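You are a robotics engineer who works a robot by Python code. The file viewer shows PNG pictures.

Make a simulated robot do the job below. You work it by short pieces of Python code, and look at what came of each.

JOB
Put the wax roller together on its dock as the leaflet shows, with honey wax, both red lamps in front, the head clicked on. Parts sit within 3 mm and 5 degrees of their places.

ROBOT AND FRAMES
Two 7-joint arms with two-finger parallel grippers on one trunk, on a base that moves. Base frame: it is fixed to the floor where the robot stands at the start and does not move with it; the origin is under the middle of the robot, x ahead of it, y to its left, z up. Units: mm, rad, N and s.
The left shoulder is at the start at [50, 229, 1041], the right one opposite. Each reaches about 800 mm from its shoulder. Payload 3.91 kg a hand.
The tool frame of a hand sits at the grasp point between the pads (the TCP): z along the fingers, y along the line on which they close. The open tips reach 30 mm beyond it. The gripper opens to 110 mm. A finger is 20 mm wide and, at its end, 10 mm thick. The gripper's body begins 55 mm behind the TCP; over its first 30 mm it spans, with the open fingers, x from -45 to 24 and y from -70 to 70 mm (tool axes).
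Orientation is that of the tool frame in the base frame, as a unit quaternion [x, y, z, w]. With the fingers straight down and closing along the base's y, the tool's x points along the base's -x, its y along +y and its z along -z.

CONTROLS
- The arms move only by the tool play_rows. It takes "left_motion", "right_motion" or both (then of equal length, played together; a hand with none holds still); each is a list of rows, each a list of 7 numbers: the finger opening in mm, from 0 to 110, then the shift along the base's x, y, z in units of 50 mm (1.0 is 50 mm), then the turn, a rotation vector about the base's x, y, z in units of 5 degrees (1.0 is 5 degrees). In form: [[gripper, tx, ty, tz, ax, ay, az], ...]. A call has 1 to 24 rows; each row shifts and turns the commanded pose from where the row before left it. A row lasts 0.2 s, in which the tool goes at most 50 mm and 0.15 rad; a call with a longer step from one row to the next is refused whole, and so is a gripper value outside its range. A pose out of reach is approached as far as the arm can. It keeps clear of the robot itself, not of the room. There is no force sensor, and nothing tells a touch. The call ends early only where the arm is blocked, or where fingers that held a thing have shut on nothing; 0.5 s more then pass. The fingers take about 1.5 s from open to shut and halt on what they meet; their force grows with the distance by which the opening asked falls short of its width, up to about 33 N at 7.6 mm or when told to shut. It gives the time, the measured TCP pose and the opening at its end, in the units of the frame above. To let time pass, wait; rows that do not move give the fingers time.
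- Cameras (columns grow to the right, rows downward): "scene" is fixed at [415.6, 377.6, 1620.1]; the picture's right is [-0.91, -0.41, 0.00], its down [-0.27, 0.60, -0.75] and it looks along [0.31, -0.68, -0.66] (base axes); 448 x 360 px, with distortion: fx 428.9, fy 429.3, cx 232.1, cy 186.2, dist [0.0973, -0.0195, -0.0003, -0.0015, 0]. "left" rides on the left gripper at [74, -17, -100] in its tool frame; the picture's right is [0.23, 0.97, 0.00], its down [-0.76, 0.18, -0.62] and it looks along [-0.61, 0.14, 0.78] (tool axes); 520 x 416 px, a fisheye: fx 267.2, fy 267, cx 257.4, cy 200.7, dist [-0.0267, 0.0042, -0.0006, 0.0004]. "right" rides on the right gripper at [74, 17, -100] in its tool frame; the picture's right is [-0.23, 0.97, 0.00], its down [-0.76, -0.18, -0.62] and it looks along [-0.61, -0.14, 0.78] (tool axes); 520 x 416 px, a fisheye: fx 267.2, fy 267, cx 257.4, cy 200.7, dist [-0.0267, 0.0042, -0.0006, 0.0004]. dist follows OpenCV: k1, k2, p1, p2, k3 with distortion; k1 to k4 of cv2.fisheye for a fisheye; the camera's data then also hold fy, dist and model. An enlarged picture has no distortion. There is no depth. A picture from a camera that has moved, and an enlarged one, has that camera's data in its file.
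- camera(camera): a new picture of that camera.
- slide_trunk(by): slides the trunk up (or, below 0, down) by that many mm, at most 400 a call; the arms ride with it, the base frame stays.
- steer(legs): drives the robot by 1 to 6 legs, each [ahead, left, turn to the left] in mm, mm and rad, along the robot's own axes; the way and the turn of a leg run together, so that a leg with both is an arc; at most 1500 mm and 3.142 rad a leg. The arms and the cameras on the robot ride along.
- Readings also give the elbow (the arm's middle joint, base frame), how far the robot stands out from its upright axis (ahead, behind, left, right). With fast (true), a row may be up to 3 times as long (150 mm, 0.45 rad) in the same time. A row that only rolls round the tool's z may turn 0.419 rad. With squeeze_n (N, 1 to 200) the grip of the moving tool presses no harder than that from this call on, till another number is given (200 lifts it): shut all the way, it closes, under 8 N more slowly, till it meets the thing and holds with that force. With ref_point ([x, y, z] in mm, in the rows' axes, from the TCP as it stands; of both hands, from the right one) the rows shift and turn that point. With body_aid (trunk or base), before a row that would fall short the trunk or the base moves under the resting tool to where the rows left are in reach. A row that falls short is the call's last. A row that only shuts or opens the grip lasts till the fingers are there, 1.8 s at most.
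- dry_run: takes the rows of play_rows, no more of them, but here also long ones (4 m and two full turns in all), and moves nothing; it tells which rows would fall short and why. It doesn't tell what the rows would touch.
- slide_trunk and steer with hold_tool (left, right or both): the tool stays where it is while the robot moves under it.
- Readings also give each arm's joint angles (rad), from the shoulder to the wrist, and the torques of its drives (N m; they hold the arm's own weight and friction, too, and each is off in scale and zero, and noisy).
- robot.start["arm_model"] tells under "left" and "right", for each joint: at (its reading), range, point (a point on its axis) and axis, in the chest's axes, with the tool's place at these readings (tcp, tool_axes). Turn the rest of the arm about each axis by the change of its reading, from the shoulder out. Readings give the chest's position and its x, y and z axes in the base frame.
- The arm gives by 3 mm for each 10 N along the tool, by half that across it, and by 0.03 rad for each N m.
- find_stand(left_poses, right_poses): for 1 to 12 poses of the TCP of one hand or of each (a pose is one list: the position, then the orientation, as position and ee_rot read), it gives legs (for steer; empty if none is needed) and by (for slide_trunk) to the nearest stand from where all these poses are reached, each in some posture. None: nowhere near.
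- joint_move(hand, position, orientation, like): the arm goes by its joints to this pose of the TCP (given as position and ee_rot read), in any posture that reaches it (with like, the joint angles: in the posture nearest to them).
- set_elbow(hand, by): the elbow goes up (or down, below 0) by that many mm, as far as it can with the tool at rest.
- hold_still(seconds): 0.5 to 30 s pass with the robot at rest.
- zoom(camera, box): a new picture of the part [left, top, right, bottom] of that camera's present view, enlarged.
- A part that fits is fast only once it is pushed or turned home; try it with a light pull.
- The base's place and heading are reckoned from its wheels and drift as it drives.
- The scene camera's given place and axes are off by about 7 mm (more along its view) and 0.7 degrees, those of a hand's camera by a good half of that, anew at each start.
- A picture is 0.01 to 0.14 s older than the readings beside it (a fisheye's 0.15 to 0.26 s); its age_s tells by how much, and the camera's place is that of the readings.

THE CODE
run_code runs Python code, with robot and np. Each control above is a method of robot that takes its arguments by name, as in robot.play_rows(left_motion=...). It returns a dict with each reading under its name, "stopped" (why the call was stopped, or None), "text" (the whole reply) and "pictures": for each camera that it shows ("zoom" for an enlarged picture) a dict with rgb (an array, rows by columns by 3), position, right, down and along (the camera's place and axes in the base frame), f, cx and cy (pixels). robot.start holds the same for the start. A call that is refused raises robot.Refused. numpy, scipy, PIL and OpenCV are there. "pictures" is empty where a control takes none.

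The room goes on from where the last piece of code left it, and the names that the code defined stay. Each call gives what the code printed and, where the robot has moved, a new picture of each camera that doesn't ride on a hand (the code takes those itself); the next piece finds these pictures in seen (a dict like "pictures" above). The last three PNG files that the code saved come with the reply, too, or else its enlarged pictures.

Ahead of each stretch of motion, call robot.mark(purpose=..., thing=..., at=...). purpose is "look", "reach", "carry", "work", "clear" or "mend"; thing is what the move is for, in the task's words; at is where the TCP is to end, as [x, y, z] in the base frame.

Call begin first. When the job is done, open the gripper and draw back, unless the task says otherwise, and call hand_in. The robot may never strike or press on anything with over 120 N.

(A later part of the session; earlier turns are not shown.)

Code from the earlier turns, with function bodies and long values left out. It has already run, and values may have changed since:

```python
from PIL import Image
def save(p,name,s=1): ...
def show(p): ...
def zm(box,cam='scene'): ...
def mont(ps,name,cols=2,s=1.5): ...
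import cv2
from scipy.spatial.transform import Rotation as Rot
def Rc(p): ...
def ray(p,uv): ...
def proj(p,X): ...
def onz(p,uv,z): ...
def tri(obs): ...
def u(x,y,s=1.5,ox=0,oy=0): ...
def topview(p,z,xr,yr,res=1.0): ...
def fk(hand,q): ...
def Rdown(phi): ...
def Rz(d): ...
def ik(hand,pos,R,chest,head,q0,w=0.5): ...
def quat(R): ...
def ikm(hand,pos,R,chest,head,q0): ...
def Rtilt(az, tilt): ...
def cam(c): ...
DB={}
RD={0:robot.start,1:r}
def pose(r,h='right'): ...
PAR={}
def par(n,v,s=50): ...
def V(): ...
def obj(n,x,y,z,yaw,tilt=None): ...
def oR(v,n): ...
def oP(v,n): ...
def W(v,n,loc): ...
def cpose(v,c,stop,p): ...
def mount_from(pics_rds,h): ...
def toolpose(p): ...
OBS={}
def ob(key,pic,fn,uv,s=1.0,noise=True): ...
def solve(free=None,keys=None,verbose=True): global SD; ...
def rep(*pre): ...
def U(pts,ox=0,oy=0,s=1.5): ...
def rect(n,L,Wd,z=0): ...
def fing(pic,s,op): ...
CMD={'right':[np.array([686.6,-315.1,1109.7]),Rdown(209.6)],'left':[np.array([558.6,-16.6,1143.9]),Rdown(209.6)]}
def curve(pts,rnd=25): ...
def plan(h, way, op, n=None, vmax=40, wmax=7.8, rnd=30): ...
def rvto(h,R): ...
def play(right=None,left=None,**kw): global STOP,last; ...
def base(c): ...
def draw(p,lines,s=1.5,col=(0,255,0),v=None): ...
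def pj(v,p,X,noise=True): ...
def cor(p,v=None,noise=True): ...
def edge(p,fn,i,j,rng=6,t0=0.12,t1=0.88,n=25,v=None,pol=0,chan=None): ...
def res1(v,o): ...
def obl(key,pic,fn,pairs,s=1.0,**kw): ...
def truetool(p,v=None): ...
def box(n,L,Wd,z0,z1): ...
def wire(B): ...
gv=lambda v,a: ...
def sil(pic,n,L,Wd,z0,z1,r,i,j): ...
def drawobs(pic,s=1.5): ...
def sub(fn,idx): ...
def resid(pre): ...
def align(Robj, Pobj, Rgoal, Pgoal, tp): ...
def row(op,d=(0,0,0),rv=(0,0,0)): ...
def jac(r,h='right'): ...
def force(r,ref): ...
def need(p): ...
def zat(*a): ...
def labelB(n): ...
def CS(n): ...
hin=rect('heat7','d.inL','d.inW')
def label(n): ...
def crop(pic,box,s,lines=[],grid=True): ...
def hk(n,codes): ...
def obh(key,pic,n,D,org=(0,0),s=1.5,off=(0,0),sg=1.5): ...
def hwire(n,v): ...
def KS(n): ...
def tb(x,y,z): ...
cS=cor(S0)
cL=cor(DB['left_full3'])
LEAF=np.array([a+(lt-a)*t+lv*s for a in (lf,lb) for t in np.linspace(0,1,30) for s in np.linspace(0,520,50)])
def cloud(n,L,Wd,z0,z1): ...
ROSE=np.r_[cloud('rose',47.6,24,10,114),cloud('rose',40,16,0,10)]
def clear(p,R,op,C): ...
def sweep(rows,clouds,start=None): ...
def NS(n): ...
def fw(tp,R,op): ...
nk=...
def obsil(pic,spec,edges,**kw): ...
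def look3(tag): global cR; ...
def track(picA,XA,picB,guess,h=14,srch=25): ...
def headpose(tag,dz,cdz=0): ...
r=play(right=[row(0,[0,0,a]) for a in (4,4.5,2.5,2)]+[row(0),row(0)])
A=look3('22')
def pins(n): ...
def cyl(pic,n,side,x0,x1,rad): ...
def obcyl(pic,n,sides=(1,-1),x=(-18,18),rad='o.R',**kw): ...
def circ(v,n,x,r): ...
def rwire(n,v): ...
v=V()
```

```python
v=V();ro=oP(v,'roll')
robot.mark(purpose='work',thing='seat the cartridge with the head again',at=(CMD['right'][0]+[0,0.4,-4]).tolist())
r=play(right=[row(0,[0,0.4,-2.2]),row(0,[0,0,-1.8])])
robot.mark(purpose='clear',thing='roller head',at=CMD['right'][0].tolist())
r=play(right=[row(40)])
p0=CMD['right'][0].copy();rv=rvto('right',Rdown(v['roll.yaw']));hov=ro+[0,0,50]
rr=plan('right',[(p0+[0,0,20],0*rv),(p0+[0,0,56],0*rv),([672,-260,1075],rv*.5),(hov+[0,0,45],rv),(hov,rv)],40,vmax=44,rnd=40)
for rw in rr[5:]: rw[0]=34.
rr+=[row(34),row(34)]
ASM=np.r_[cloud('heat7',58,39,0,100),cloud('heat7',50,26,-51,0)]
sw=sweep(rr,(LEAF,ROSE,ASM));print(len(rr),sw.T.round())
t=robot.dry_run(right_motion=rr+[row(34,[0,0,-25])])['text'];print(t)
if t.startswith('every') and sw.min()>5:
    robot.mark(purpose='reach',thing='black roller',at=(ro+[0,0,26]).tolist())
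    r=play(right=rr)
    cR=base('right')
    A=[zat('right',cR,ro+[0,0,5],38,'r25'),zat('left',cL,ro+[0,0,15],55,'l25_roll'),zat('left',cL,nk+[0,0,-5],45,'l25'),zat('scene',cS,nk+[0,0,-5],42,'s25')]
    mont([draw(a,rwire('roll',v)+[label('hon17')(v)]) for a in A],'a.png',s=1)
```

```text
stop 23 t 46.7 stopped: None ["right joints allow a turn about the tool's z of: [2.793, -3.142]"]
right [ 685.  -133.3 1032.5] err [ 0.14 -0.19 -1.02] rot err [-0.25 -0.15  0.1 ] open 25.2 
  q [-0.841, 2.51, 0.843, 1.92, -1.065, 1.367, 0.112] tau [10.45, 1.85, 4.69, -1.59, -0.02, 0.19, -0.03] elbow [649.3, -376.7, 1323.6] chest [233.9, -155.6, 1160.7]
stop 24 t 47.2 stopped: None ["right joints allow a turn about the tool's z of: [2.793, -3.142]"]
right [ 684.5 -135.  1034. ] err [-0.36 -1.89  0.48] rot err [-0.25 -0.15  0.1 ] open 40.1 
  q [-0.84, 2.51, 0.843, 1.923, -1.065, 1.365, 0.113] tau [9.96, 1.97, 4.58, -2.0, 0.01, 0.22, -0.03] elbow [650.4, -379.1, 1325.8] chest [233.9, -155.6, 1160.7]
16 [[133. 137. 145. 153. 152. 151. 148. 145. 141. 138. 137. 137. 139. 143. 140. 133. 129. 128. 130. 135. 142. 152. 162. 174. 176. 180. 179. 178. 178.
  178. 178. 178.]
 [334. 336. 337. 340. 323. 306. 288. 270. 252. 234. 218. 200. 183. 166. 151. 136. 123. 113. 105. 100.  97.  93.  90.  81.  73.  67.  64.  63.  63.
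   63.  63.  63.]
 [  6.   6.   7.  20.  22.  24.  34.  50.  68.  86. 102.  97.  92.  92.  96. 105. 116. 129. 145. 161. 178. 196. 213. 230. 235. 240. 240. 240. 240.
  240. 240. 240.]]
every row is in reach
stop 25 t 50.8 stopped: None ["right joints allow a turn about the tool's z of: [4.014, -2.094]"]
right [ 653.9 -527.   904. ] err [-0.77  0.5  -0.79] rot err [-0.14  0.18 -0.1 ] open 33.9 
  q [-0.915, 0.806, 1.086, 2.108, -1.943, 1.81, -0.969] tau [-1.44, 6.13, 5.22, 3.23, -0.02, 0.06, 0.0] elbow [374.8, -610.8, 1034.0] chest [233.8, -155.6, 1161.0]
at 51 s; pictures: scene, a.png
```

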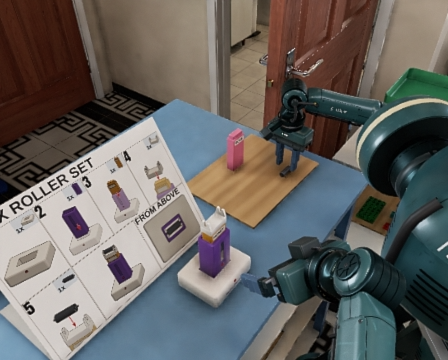

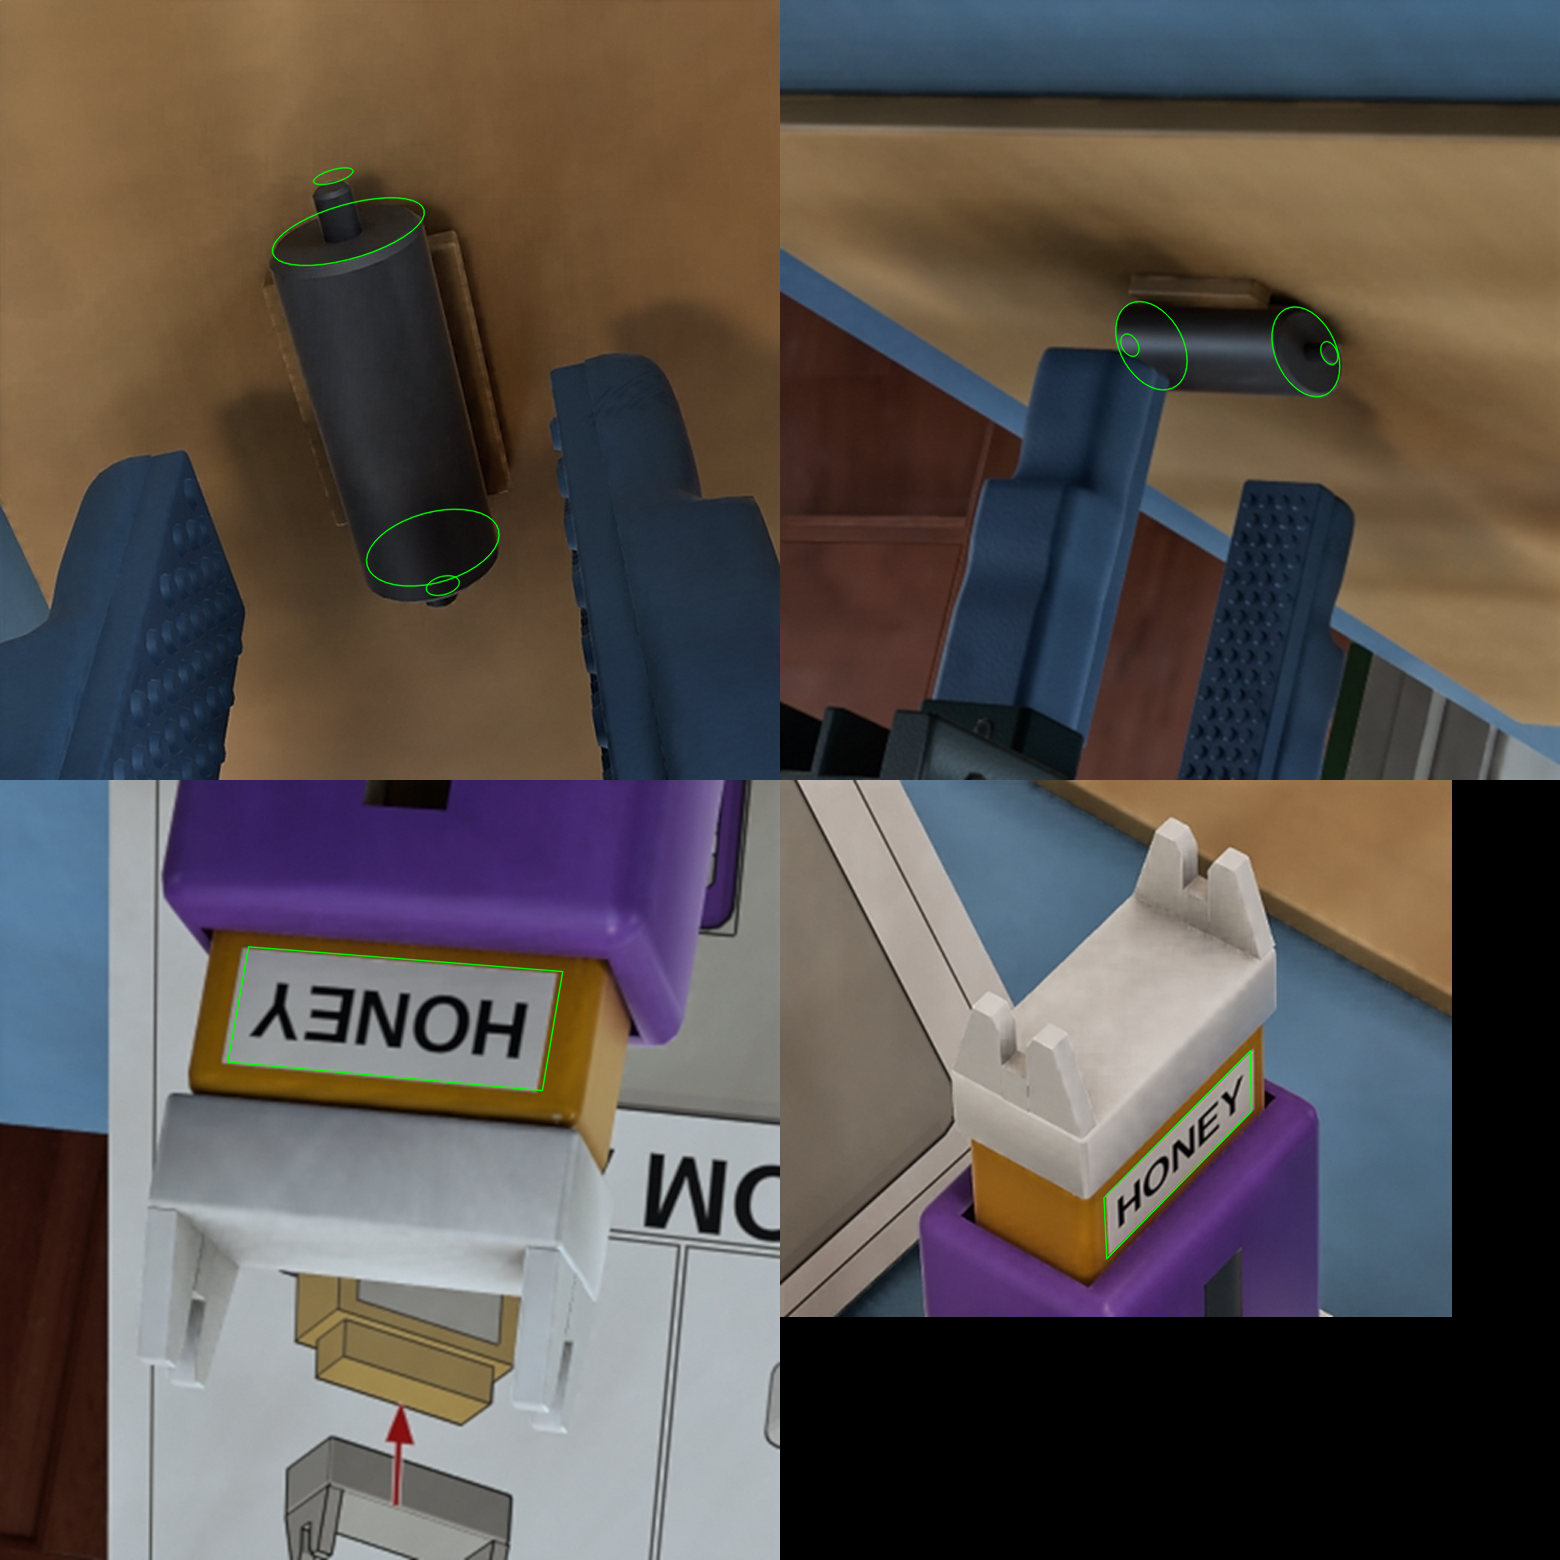

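```python
ob('r25_p','r25',pins('roll'),U([(332,188),(442,596)]),2.5)
par('o.rx',15,2);par('o.ry',9.5,2);par('o.rz',5,2)
def rail(c): return lambda v:W(v,'roll',[[a*v['o.rx'],b*v['o.ry'],-v['o.rz']] for a,b in c])
ob('r25_rail','r25',rail([(1,-1),(1,1)]),U([(452,231),(263,286)]),3)
ob('l25_rail','l25_roll',rail([(-1,1),(1,1)]),U([(1129,291),(1255,295)],780),2)
ob('r1_rail','r1_roll',rail([(-1,1),(1,1)]),U([(1177,1009),(1382,1136)],780,780),2.5)
def fing2(rp,op,s):
    def f(v):
        tp,R=truetool(DB[rp],v);return tp+np.array([[v['d.fw']/2,s*op/2,v['d.fz']],[-v['d.fw']/2,s*op/2,v['d.fz']]])@R.T
    return f
ob('l25_f','l25_roll',fing2('r25',33.9,1),U([(1324,483),(1243,480)],780),2)
obj('head25',684.3,-139,999.6,78.5,tilt=1.5)
obh('l25_h','l25','head25',{'+o+b':(560,1250),'+i+b':(526,1247),'-o+b':(149,1207),'-i+b':(178,1210),'+o+t':(544,1406),'+i+t':(511,1403),'-o+t':(137,1356),'-i+t':(167,1359)},off=(0,780),sg=2)
obh('s25_h','s25','head25',{'+o+t':(1054,1052),'+i+t':(1069,1037),'+o-t':(973,1007),'+o+b':(1083,1141),'+i+b':(1098,1125),'-o+t':(1251,856),'-i+t':(1237,869),'-i+b':(1262,959),'-i-b':(1135,895),'-i-t':(1158,829),'-o-t':(1171,817)},off=(780,780),sg=2)
solve(free=['roll.','o.','head25.','right25','left25'],verbose=False)
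obl('l25in','l25',hin,[(0,1)],rng=3)
for rng in (5,3):
    obcyl('r25','roll',rng=rng,chan=[1,0,-1]);obcyl('l25_roll','roll',x=(-5,17),rng=rng,chan=[1,0,-1])
    obsil('l25',KS('head25'),[(4,5),(1,5,.15,.85)],rng=rng);obsil('s25',KS('head25'),[(4,5),(4,7),(2,3,.15,.6),(1,5,.15,.85)],rng=rng)
    solve(free=['roll.','o.','head25.','right25','left25'],verbose=False)
OBS.pop('l25in_01',None)
solve(verbose=False);rep('roll.','o.','head25.','right25','left25');resid(['r25','l25','s25'])
v=V();tp,tR_=truetool(DB['r25']);print(tp,CMD['right'][0],np.degrees(Rot.from_matrix(tR_@Rdown(v['roll.yaw']).T).as_rotvec()))
print('tip in roller frame',(tp+30*tR_[:,2]-oP(v,'roll'))@oR(v,'roll'))
mont([drawobs('r25'),drawobs('l25_roll'),draw(DB['l25'],hwire('head25',v)[:4]),draw(DB['s25'],hwire('head25',v)[:4])],'a.png',s=1)
```

```text
roll. x=654.65(0.37) y=-527.25(0.45) z=855.80(0.61) yaw=75.90(0.23)
o. R=7.80(0.05) P=24.44(0.20) H=20.00(1.00) r=2.00(0.30) rx=14.92(0.24) ry=10.35(0.23) rz=5.16(0.39)
head25. x=684.04(0.44) y=-138.94(0.49) z=1000.43(0.62) yaw=78.83(0.29) rx=-0.62(0.44) ry=0.05(0.23)
right25 .t0=0.14(0.44) .r0=0.05(0.12) .t1=-1.01(0.49) .r1=0.01(0.11) .t2=0.48(0.55) .r2=-0.01(0.12)
left25 .t0=0.38(0.66) .r0=0.10(0.11) .t1=-0.51(0.68) .r1=0.04(0.10) .t2=-0.10(0.68) .r2=0.02(0.11)
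{'r25_p': [-1.9, 0.1, -1.6, 0.3], 'r25_rail': [0.5, 4.8, -1.7, -1.7], 'l25_rail': [0.8, -0.2, -1.2, -0.1], 'l25_f': [-2.7, 2.0, -0.2, 1.2], 'l25_h': [-0.3, -0.2, 0.8, -0.4, -0.6, 0.4, 0.0, 0.4, -0.9, -1.4, -0.2, -1.9, -0.6, -0.0, -0.9, 0.3], 's25_h': [-0.2, -1.5, 0.0, -1.5, 1.1, 0.1, -0.6, -1.1, -0.6, -0.5, -1.1, 0.8, -1.3, 1.5, -1.1, 0.5, -0.5, -0.5, -0.5, 1.6, 0.4, 0.4], 'r25_roll_cyl1_-18_01': [0.5, -0.1], 'r25_roll_cyl-1_-18_01': [-1.2, -0.1], 'l25_roll_roll_cyl1_-5_01': [0.7, 0.7], 'l25_roll_roll_cyl-1_-5_01': [-0.4, -0.3], 'l25_head25.L_45_01': [0.0, 0.4], 'l25_head25.L_15_01': [-1.7, 0.1], 's25_head25.L_45_01': [-0.3, 0.3], 's25_head25.L_47_01': [-0.3, -0.7], 's25_head25.L_23_01': [0.2, 0.5], 's25_head25.L_15_01': [0.6, 0.2]}
[ 654.71 -527.54  903.71] [ 654.67 -527.5   904.79] [-0.08  0.04 -0.11]
tip in roller frame [-0.31 -0.12 17.91]
at 51 s; pictures: a.png
```

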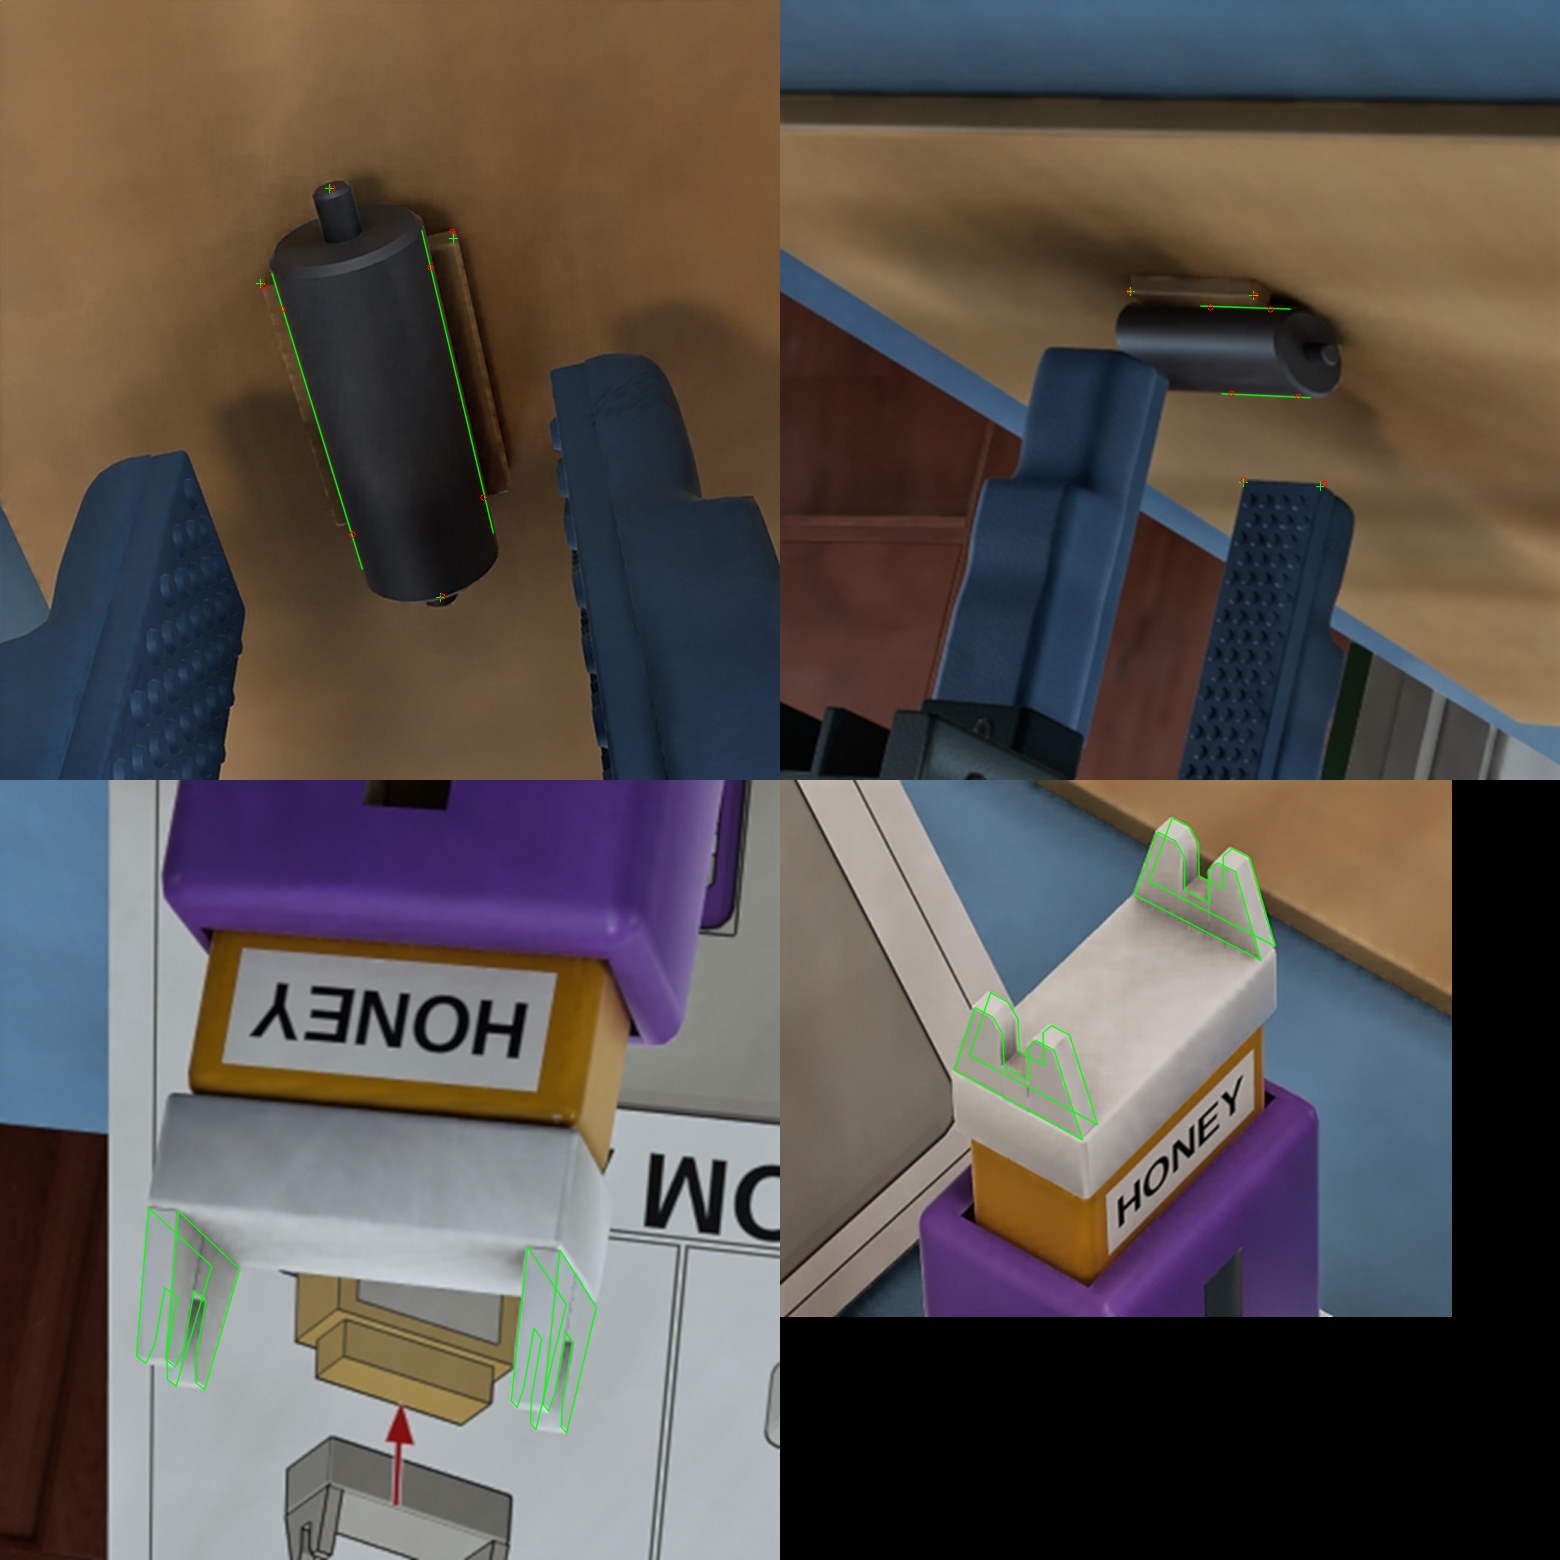

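```python
d=W(v,'roll',[0,0,-3.4])-(tp+30*tR_[:,2]);g=CMD['right'][0]+d;print(d)
robot.mark(purpose='reach',thing='black roller',at=g.tolist())
r=play(right=plan('right',[(g,np.array([0.08,0,0.1]))],28,vmax=11)+[row(28),row(28)])
cR=base('right');ro=oP(v,'roll')
A=[zat('right',cR,ro+[0,0,0],36,'r26'),zat('left',cL,ro+[0,0,15],55,'l26_roll')]
tp2=tp+d
mont([draw(a,rwire('roll',v)+fw(tp2,tR_,r['right_opening'])) for a in A],'a.png',s=1)
Image.fromarray(crop('l26_roll',(170,120,450,340),4,[])).save('b.png')
```

```text
[ -0.04   0.33 -21.31]
stop 26 t 52.1 stopped: None ["right joints allow a turn about the tool's z of: [4.014, -2.094]"]
right [ 653.7 -527.6  882.6] err [-0.93 -0.43 -0.87] rot err [-0.22  0.18 -0.2 ] open 28.3 
  q [-0.916, 0.792, 1.025, 2.089, -1.983, 1.751, -0.981] tau [-0.82, 5.77, 5.04, 3.38, -0.05, 0.03, 0.02] elbow [368.4, -607.8, 1029.4] chest [233.8, -155.6, 1161.0]
at 52 s; pictures: scene, a.png, b.png
```

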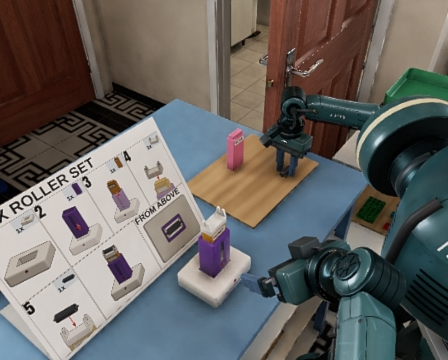

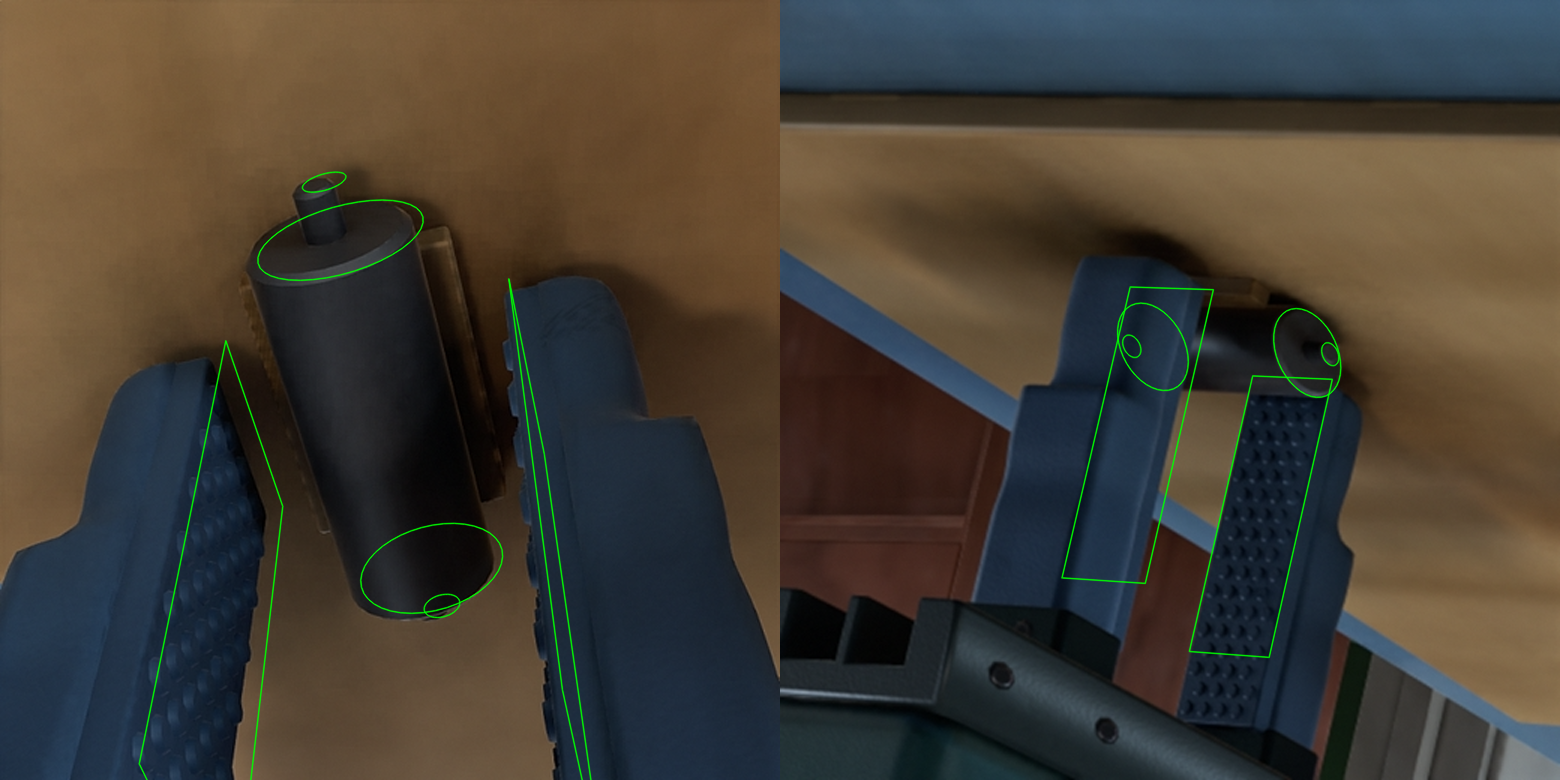

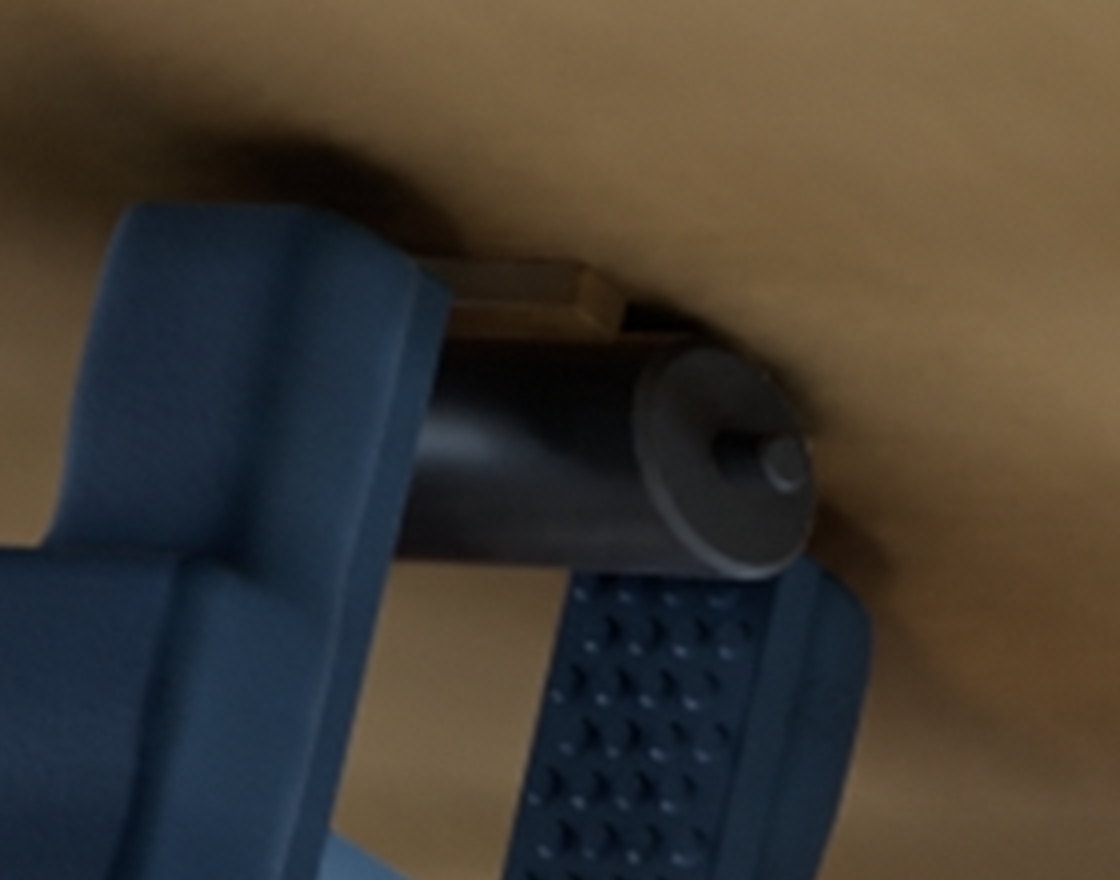

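```python
robot.mark(purpose='reach',thing='black roller',at=CMD['right'][0].tolist())
r=play(right=[row(0)],squeeze_n=20)
cR=base('right')
A=[zat('right',cR,ro+[0,0,0],36,'r27'),zat('left',cL,ro+[0,0,15],55,'l27_roll')]
mont([draw(a,rwire('roll',v)) for a in A],'a.png',s=1)
```

```text
stop 27 t 53.3 stopped: None ["right joints allow a turn about the tool's z of: [4.014, -2.094]"]
right [ 653.8 -527.6  882.8] err [-0.83 -0.43 -0.67] rot err [-0.22  0.18 -0.2 ] open 14.6 
  q [-0.915, 0.792, 1.025, 2.091, -1.983, 1.751, -0.981] tau [-1.17, 6.23, 5.08, 3.18, -0.08, 0.01, 0.01] elbow [368.4, -607.8, 1029.4] chest [233.8, -155.6, 1161.0]
at 53 s; pictures: scene, a.png
```

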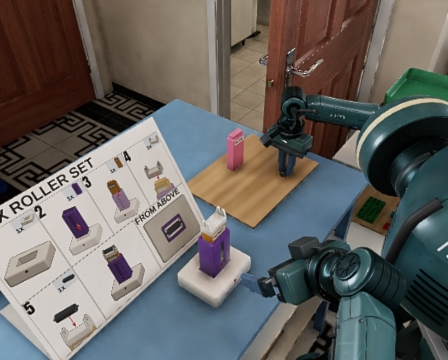

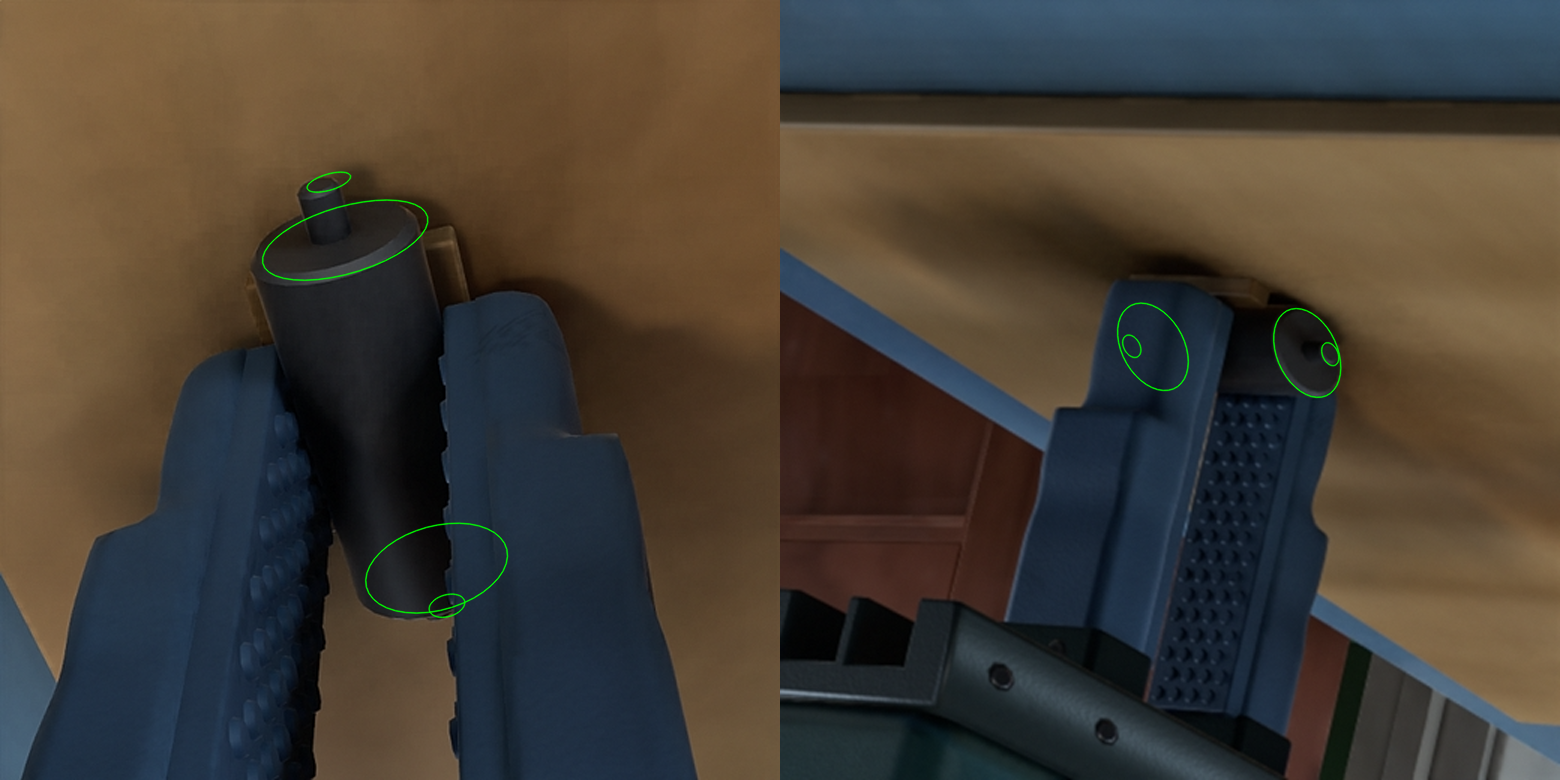

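```python
v=V();p0=CMD['right'][0].copy()
hov,rv=align(oR(v,'roll'),oP(v,'roll'),Rz(v['head25.yaw']),W(v,'head25',[0,0,25])+[0,0,17],p0);print(hov,rv)
rr=plan('right',[(p0+[0,0,50],0*rv),([676,-240,1090],rv*.8),(hov+[0,0,26],rv),(hov,rv)],0,vmax=42,rnd=40)+[row(0),row(0)]
sw=sweep(rr,(LEAF,ROSE,ASM));print(len(rr),sw.T.round())
t=robot.dry_run(right_motion=rr+[row(0,[0,0,-25])])['text'];print(t)
if t.startswith('every') and sw.min()>5:
    robot.mark(purpose='carry',thing='roller into the head',at=(hov+[0,0,-19]).tolist())
    r=play(right=rr)
    cR=base('right');hs=W(v,'head25',[0,0,25])
    A=[zat('right',cR,hs+[0,0,5],38,'r28'),zat('left',cL,hs,42,'l28'),zat('scene',cS,hs,42,'s28')]
    obj('roll28',*(hs+[0,0,17]),v['head25.yaw'],tilt=2);v=V()
    mont([draw(a,[]) for a in A]+[draw(A[1],rwire('roll28',v)+hwire('head25',v)[:4])],'a.png',s=1)
```

```text
[ 683.75 -138.79 1070.11] [0.   0.   2.93]
16 [[176. 177. 175. 174. 164. 155. 146. 137. 132. 128. 128. 130. 134. 141. 148. 150. 149. 151. 154. 159. 164. 168. 171. 174. 173. 172. 169. 165. 165.
  165. 165. 165.]
 [ 62.  62.  65.  71.  78.  87.  94. 102. 111. 119. 128. 137. 148. 161. 175. 190. 206. 223. 240. 257. 274. 291. 308. 325. 336. 348. 348. 348. 348.
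  348. 348. 348.]
 [239. 239. 235. 232. 220. 206. 189. 173. 157. 143. 130. 118. 109. 103. 100. 101. 106. 109.  93.  77.  61.  48.  36.  33.  29.  24.  17.   9.   9.
    9.   9.   9.]]
every row is in reach
stop 28 t 56.6 stopped: None ["right joints allow a turn about the tool's z of: [2.967, -3.142]"]
right [ 683.3 -139.  1069.3] err [-0.45 -0.21 -0.81] rot err [-0.01 -0.09  0.22] open 14.6 
  q [-0.88, 2.293, 1.063, 2.002, -1.155, 1.429, 0.145] tau [9.2, 2.92, 5.1, -1.31, -0.09, -0.07, 0.03] elbow [648.7, -437.3, 1290.8] chest [233.7, -155.5, 1160.7]
at 57 s; pictures: scene, a.png
```

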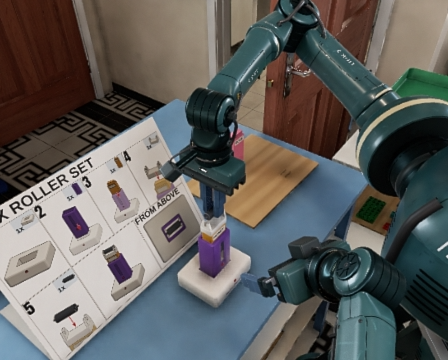

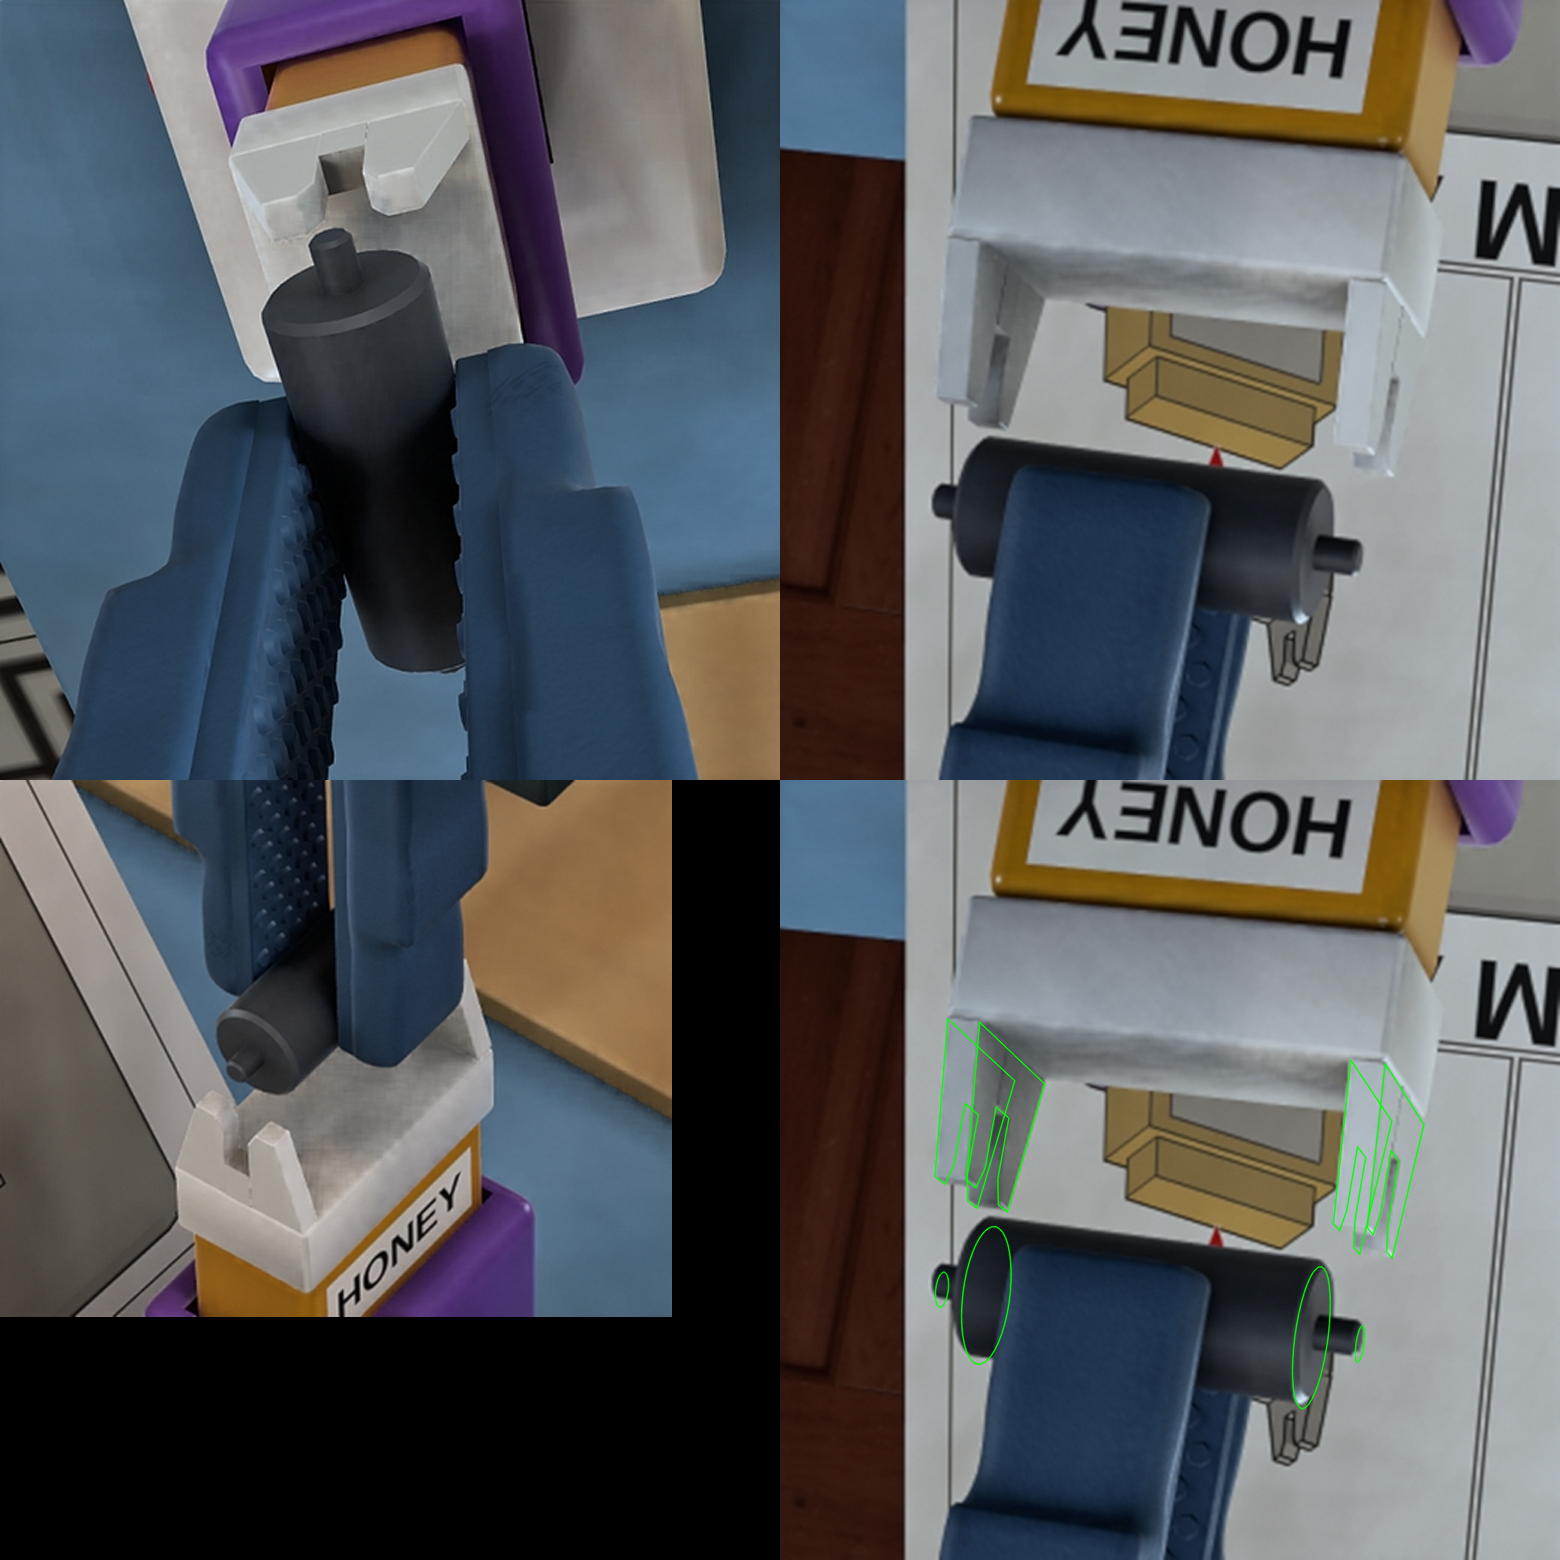

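```python
obh('r28_h','r28','head25',{'+o+t':(261,206),'+i+t':(271,238),'+o-t':(413,169),'+i-t':(421,206),'+o+s':(319,157),'+o-s':(364,145),'+o-b':(457,100)},sg=2)
obh('l28_h','l28','head25',{'+o+b':(1384,282),'+i+b':(1349,279),'-o+b':(948,236),'-i+b':(979,240),'+o+t':(1367,450),'+i+t':(1333,446),'-o+t':(936,397),'-i+t':(968,400)},off=(780,0),sg=2)
ob('r28_p','r28',sub(pins('roll28'),[0]),U([(329,236)]),2)
ob('l28_p','l28',pins('roll28'),U([(1358,556),(938,500)],780),1.5)
ob('s28_p','s28',sub(pins('roll28'),[0]),U([(237,1072)],0,780),1.5)
solve(free=['roll28.','head25.','right28','left28','o.P'],verbose=False)
for rng in (5,3):
    obcyl('r28','roll28',x=(11,19),rng=rng);obcyl('r28','roll28',x=(-18,-10),sides=(1,-1),rng=rng)
    obcyl('l28','roll28',x=(8,18),rng=rng);obcyl('l28','roll28',x=(-18,7),rng=rng)
    obcyl('s28','roll28',x=(12,19),rng=rng)
    v=V()
    # drop the outline pieces that a finger hides
    for k in [k for k in OBS if k.startswith('r28_roll28_cyl') and '_-18' in k and OBS[k][3][:,0].mean()>270]+[k for k in OBS if k.startswith('l28_roll28_cyl') and '_-18' in k and OBS[k][3][:,1].mean()>350]: del OBS[k]
    obsil('r28',KS('head25'),[(4,7),(2,3,.4,.95),(0,4,.15,.85)],rng=rng)
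    obsil('l28',KS('head25'),[(4,5),(1,5,.15,.85)],rng=rng)
    solve(free=['roll28.','head25.','right28','left28','o.P','o.R'],verbose=False)
solve(verbose=False);rep('roll28.','head25.','o.','right28');resid(['r28','l28','s28'])
v=V();print('pins in head frame',(pins('roll28')(v)-oP(v,'head25'))@oR(v,'head25'))
mont([drawobs('r28'),drawobs('l28'),drawobs('s28'),draw(DB['l28'],rwire('roll28',v)+hwire('head25',v)[:4])],'a.png',s=1)
```

```text
no edge r28_roll28_cyl-1_-18_01
no edge l28_roll28_cyl-1_-18_01
roll28. x=683.68(0.39) y=-139.09(0.44) z=1041.92(0.57) yaw=78.69(0.29) rx=0.00(2.00) ry=-0.53(0.27)
head25. x=684.08(0.38) y=-138.89(0.41) z=1000.44(0.58) yaw=78.74(0.22) rx=-0.21(0.31) ry=0.09(0.15)
o. R=7.85(0.04) P=24.50(0.13) H=20.00(1.00) r=2.00(0.30) rx=14.93(0.24) ry=10.36(0.23) rz=5.16(0.39)
right28 .t0=0.05(0.45) .r0=-0.01(0.11) .t1=0.01(0.44) .r1=-0.11(0.12) .t2=0.84(0.62) .r2=-0.02(0.12)
{'r28_h': [-0.3, -1.3, 0.6, 2.4, 0.1, -0.6, 0.8, 0.6, -0.2, -0.0, 0.3, 0.7, 2.5, 1.1], 'l28_h': [-0.1, -0.6, 0.4, -0.9, -1.0, 0.5, -0.5, 0.0, -0.5, -2.9, -0.4, -2.9, -1.2, -1.3, -1.7, -0.9], 'r28_p': [0.3, 0.5], 'l28_p': [-0.9, 1.2, 0.3, -0.3], 's28_p': [-0.8, 1.2], 'r28_roll28_cyl1_11_01': [-0.8, -1.1], 'r28_roll28_cyl-1_11_01': [0.0, 0.1], 'r28_roll28_cyl1_-18_01': [-0.0, 0.0], 'l28_roll28_cyl1_8_01': [-0.3, -0.4], 'l28_roll28_cyl-1_8_01': [-0.9, 0.1], 'l28_roll28_cyl1_-18_01': [-0.1, -0.2], 's28_roll28_cyl1_12_01': [0.9, 0.9], 's28_roll28_cyl-1_12_01': [1.8, 0.7], 'r28_head25.L_47_01': [0.7, -0.1], 'r28_head25.L_23_01': [1.6, 1.1], 'r28_head25.L_04_01': [0.6, -0.0], 'l28_head25.L_45_01': [-0.2, 0.1], 'l28_head25.L_15_01': [-0.2, -2.1]}
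pins in head frame [[ 24.16   0.19  41.75]
 [-24.83   0.23  41.22]]
at 57 s; pictures: a.png
```

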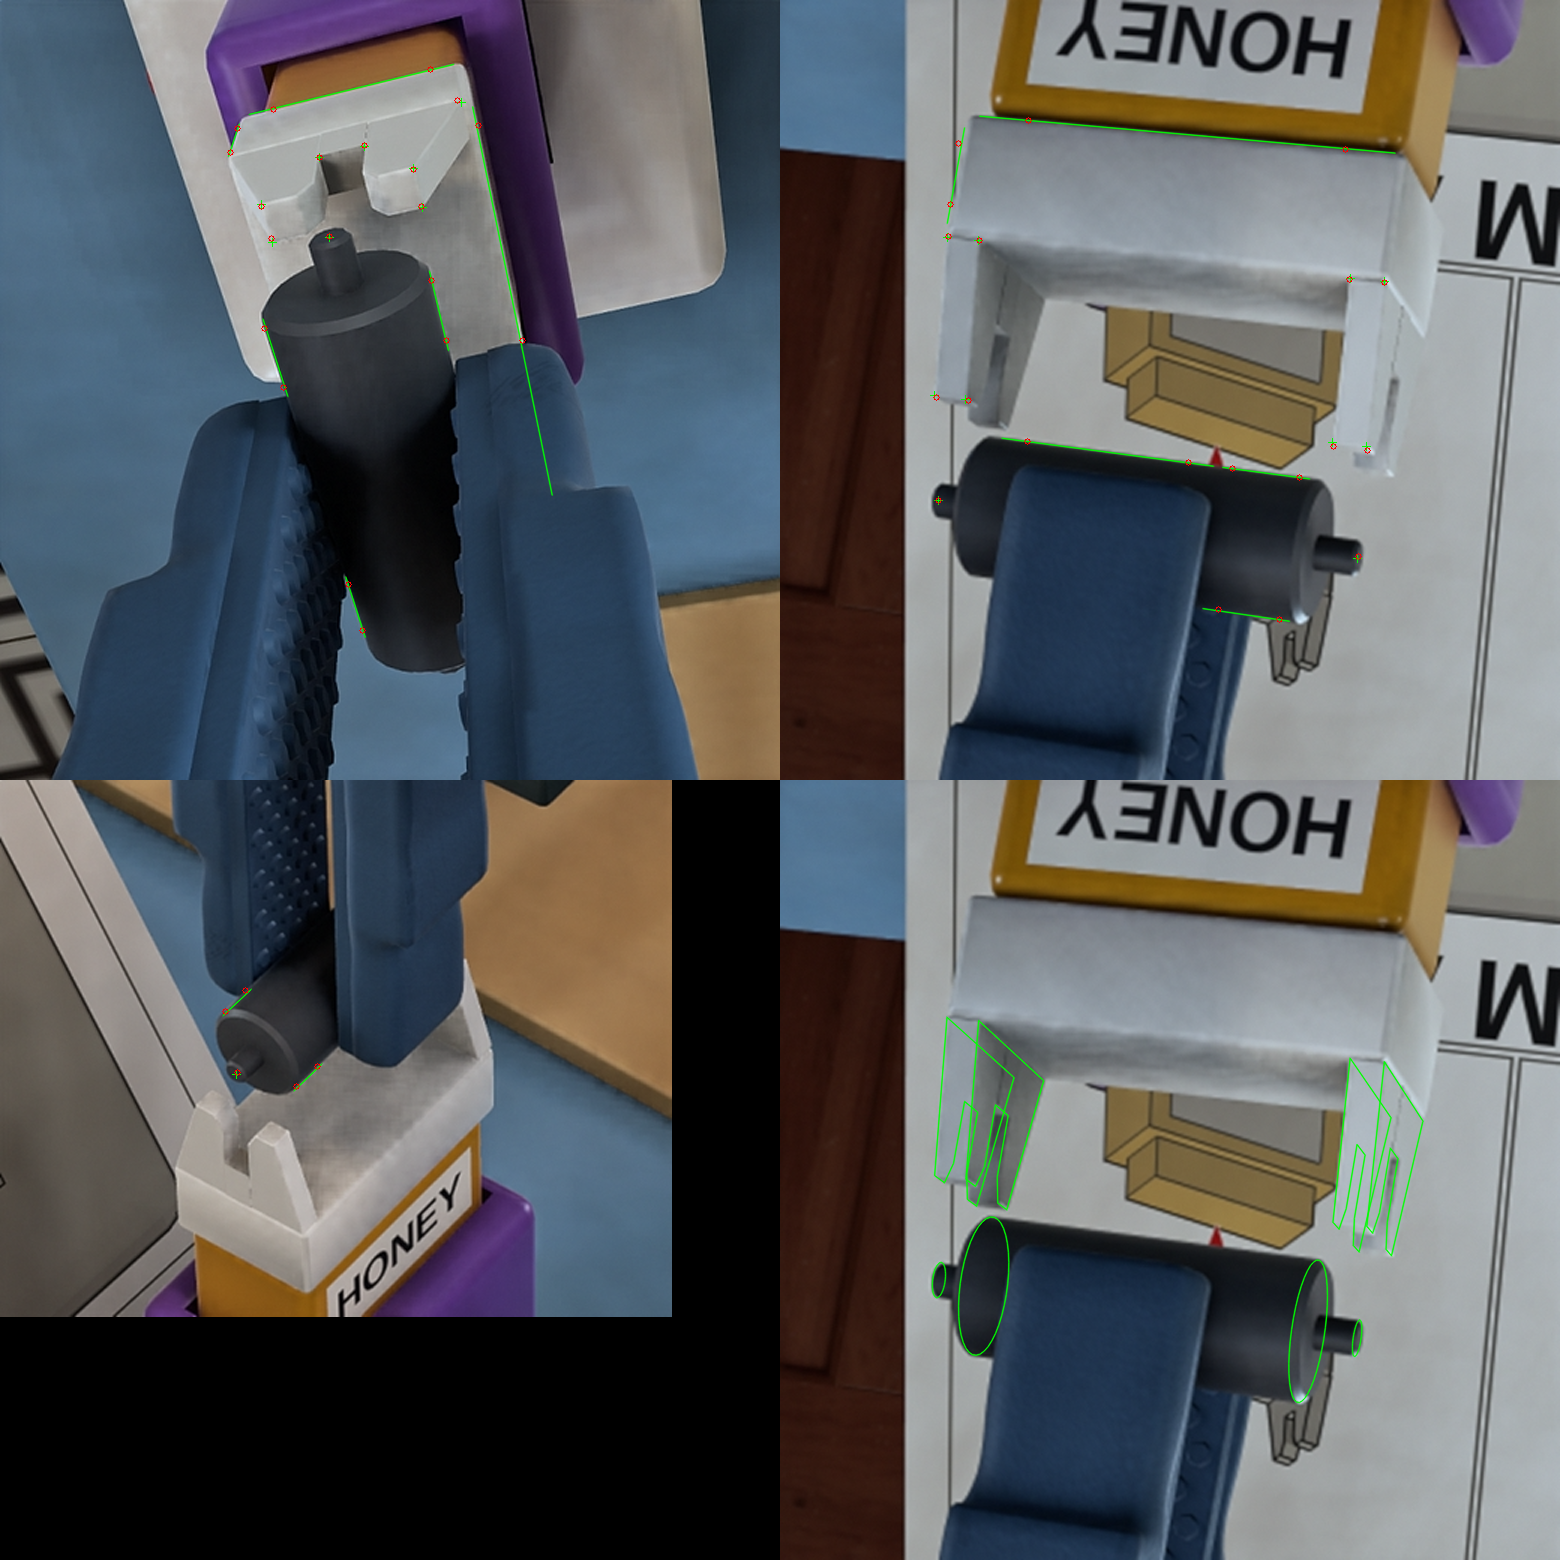

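```python
tp,_=truetool(DB['r28']);PAR['roll28.rx'][0]=v['head25.rx'];v=V()
g,rv=align(oR(v,'roll28'),oP(v,'roll28'),oR(v,'head25'),W(v,'head25',[0.1,0,40.2]),tp);d=g-CMD['right'][0];print(d,rv)
robot.mark(purpose='carry',thing='roller into the head',at=(g+[0,0,-17.5]).tolist())
r=play(right=[row(0,d,rv)]+[row(0,[0,0,-a]) for a in (1,1.5,2.5,3,2.5,2.5,2.5,2)]+[row(0),row(0)]);print(force(r,RD[28]))
def lookr(tag):
    global cR
    cR=base('right')
    return [zat('right',cR,hs+[0,0,-5],38,'r'+tag),zat('left',cL,hs+[0,0,-8],42,'l'+tag),zat('scene',cS,hs+[0,0,-8],42,'s'+tag)]
A=lookr('29');obj('rollG',*W(v,'head25',[0,0,23]),v['head25.yaw']);v=V()
mont([draw(a,[]) for a in A]+[draw(A[1],rwire('rollG',v)+hwire('head25',v)[:4])],'a.png',s=1)
```

```text
[ 0.35  0.67 -1.28] [-0.61  0.12  0.04]
stop 29 t 58.9 stopped: None ["right joints allow a turn about the tool's z of: [2.967, -3.142]"]
right [ 684.4 -138.4 1051.5] err [ 0.29 -0.28  0.16] rot err [ 0.13 -0.01  0.17] open 14.6 
  q [-0.908, 2.302, 1.035, 2.012, -1.183, 1.396, 0.154] tau [9.51, 2.41, 5.31, -1.25, -0.06, 0.0, -0.02] elbow [656.8, -430.8, 1289.1] chest [233.8, -155.6, 1160.7]
[ 0.19  1.31 -1.35]
at 59 s; pictures: scene, a.png
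```

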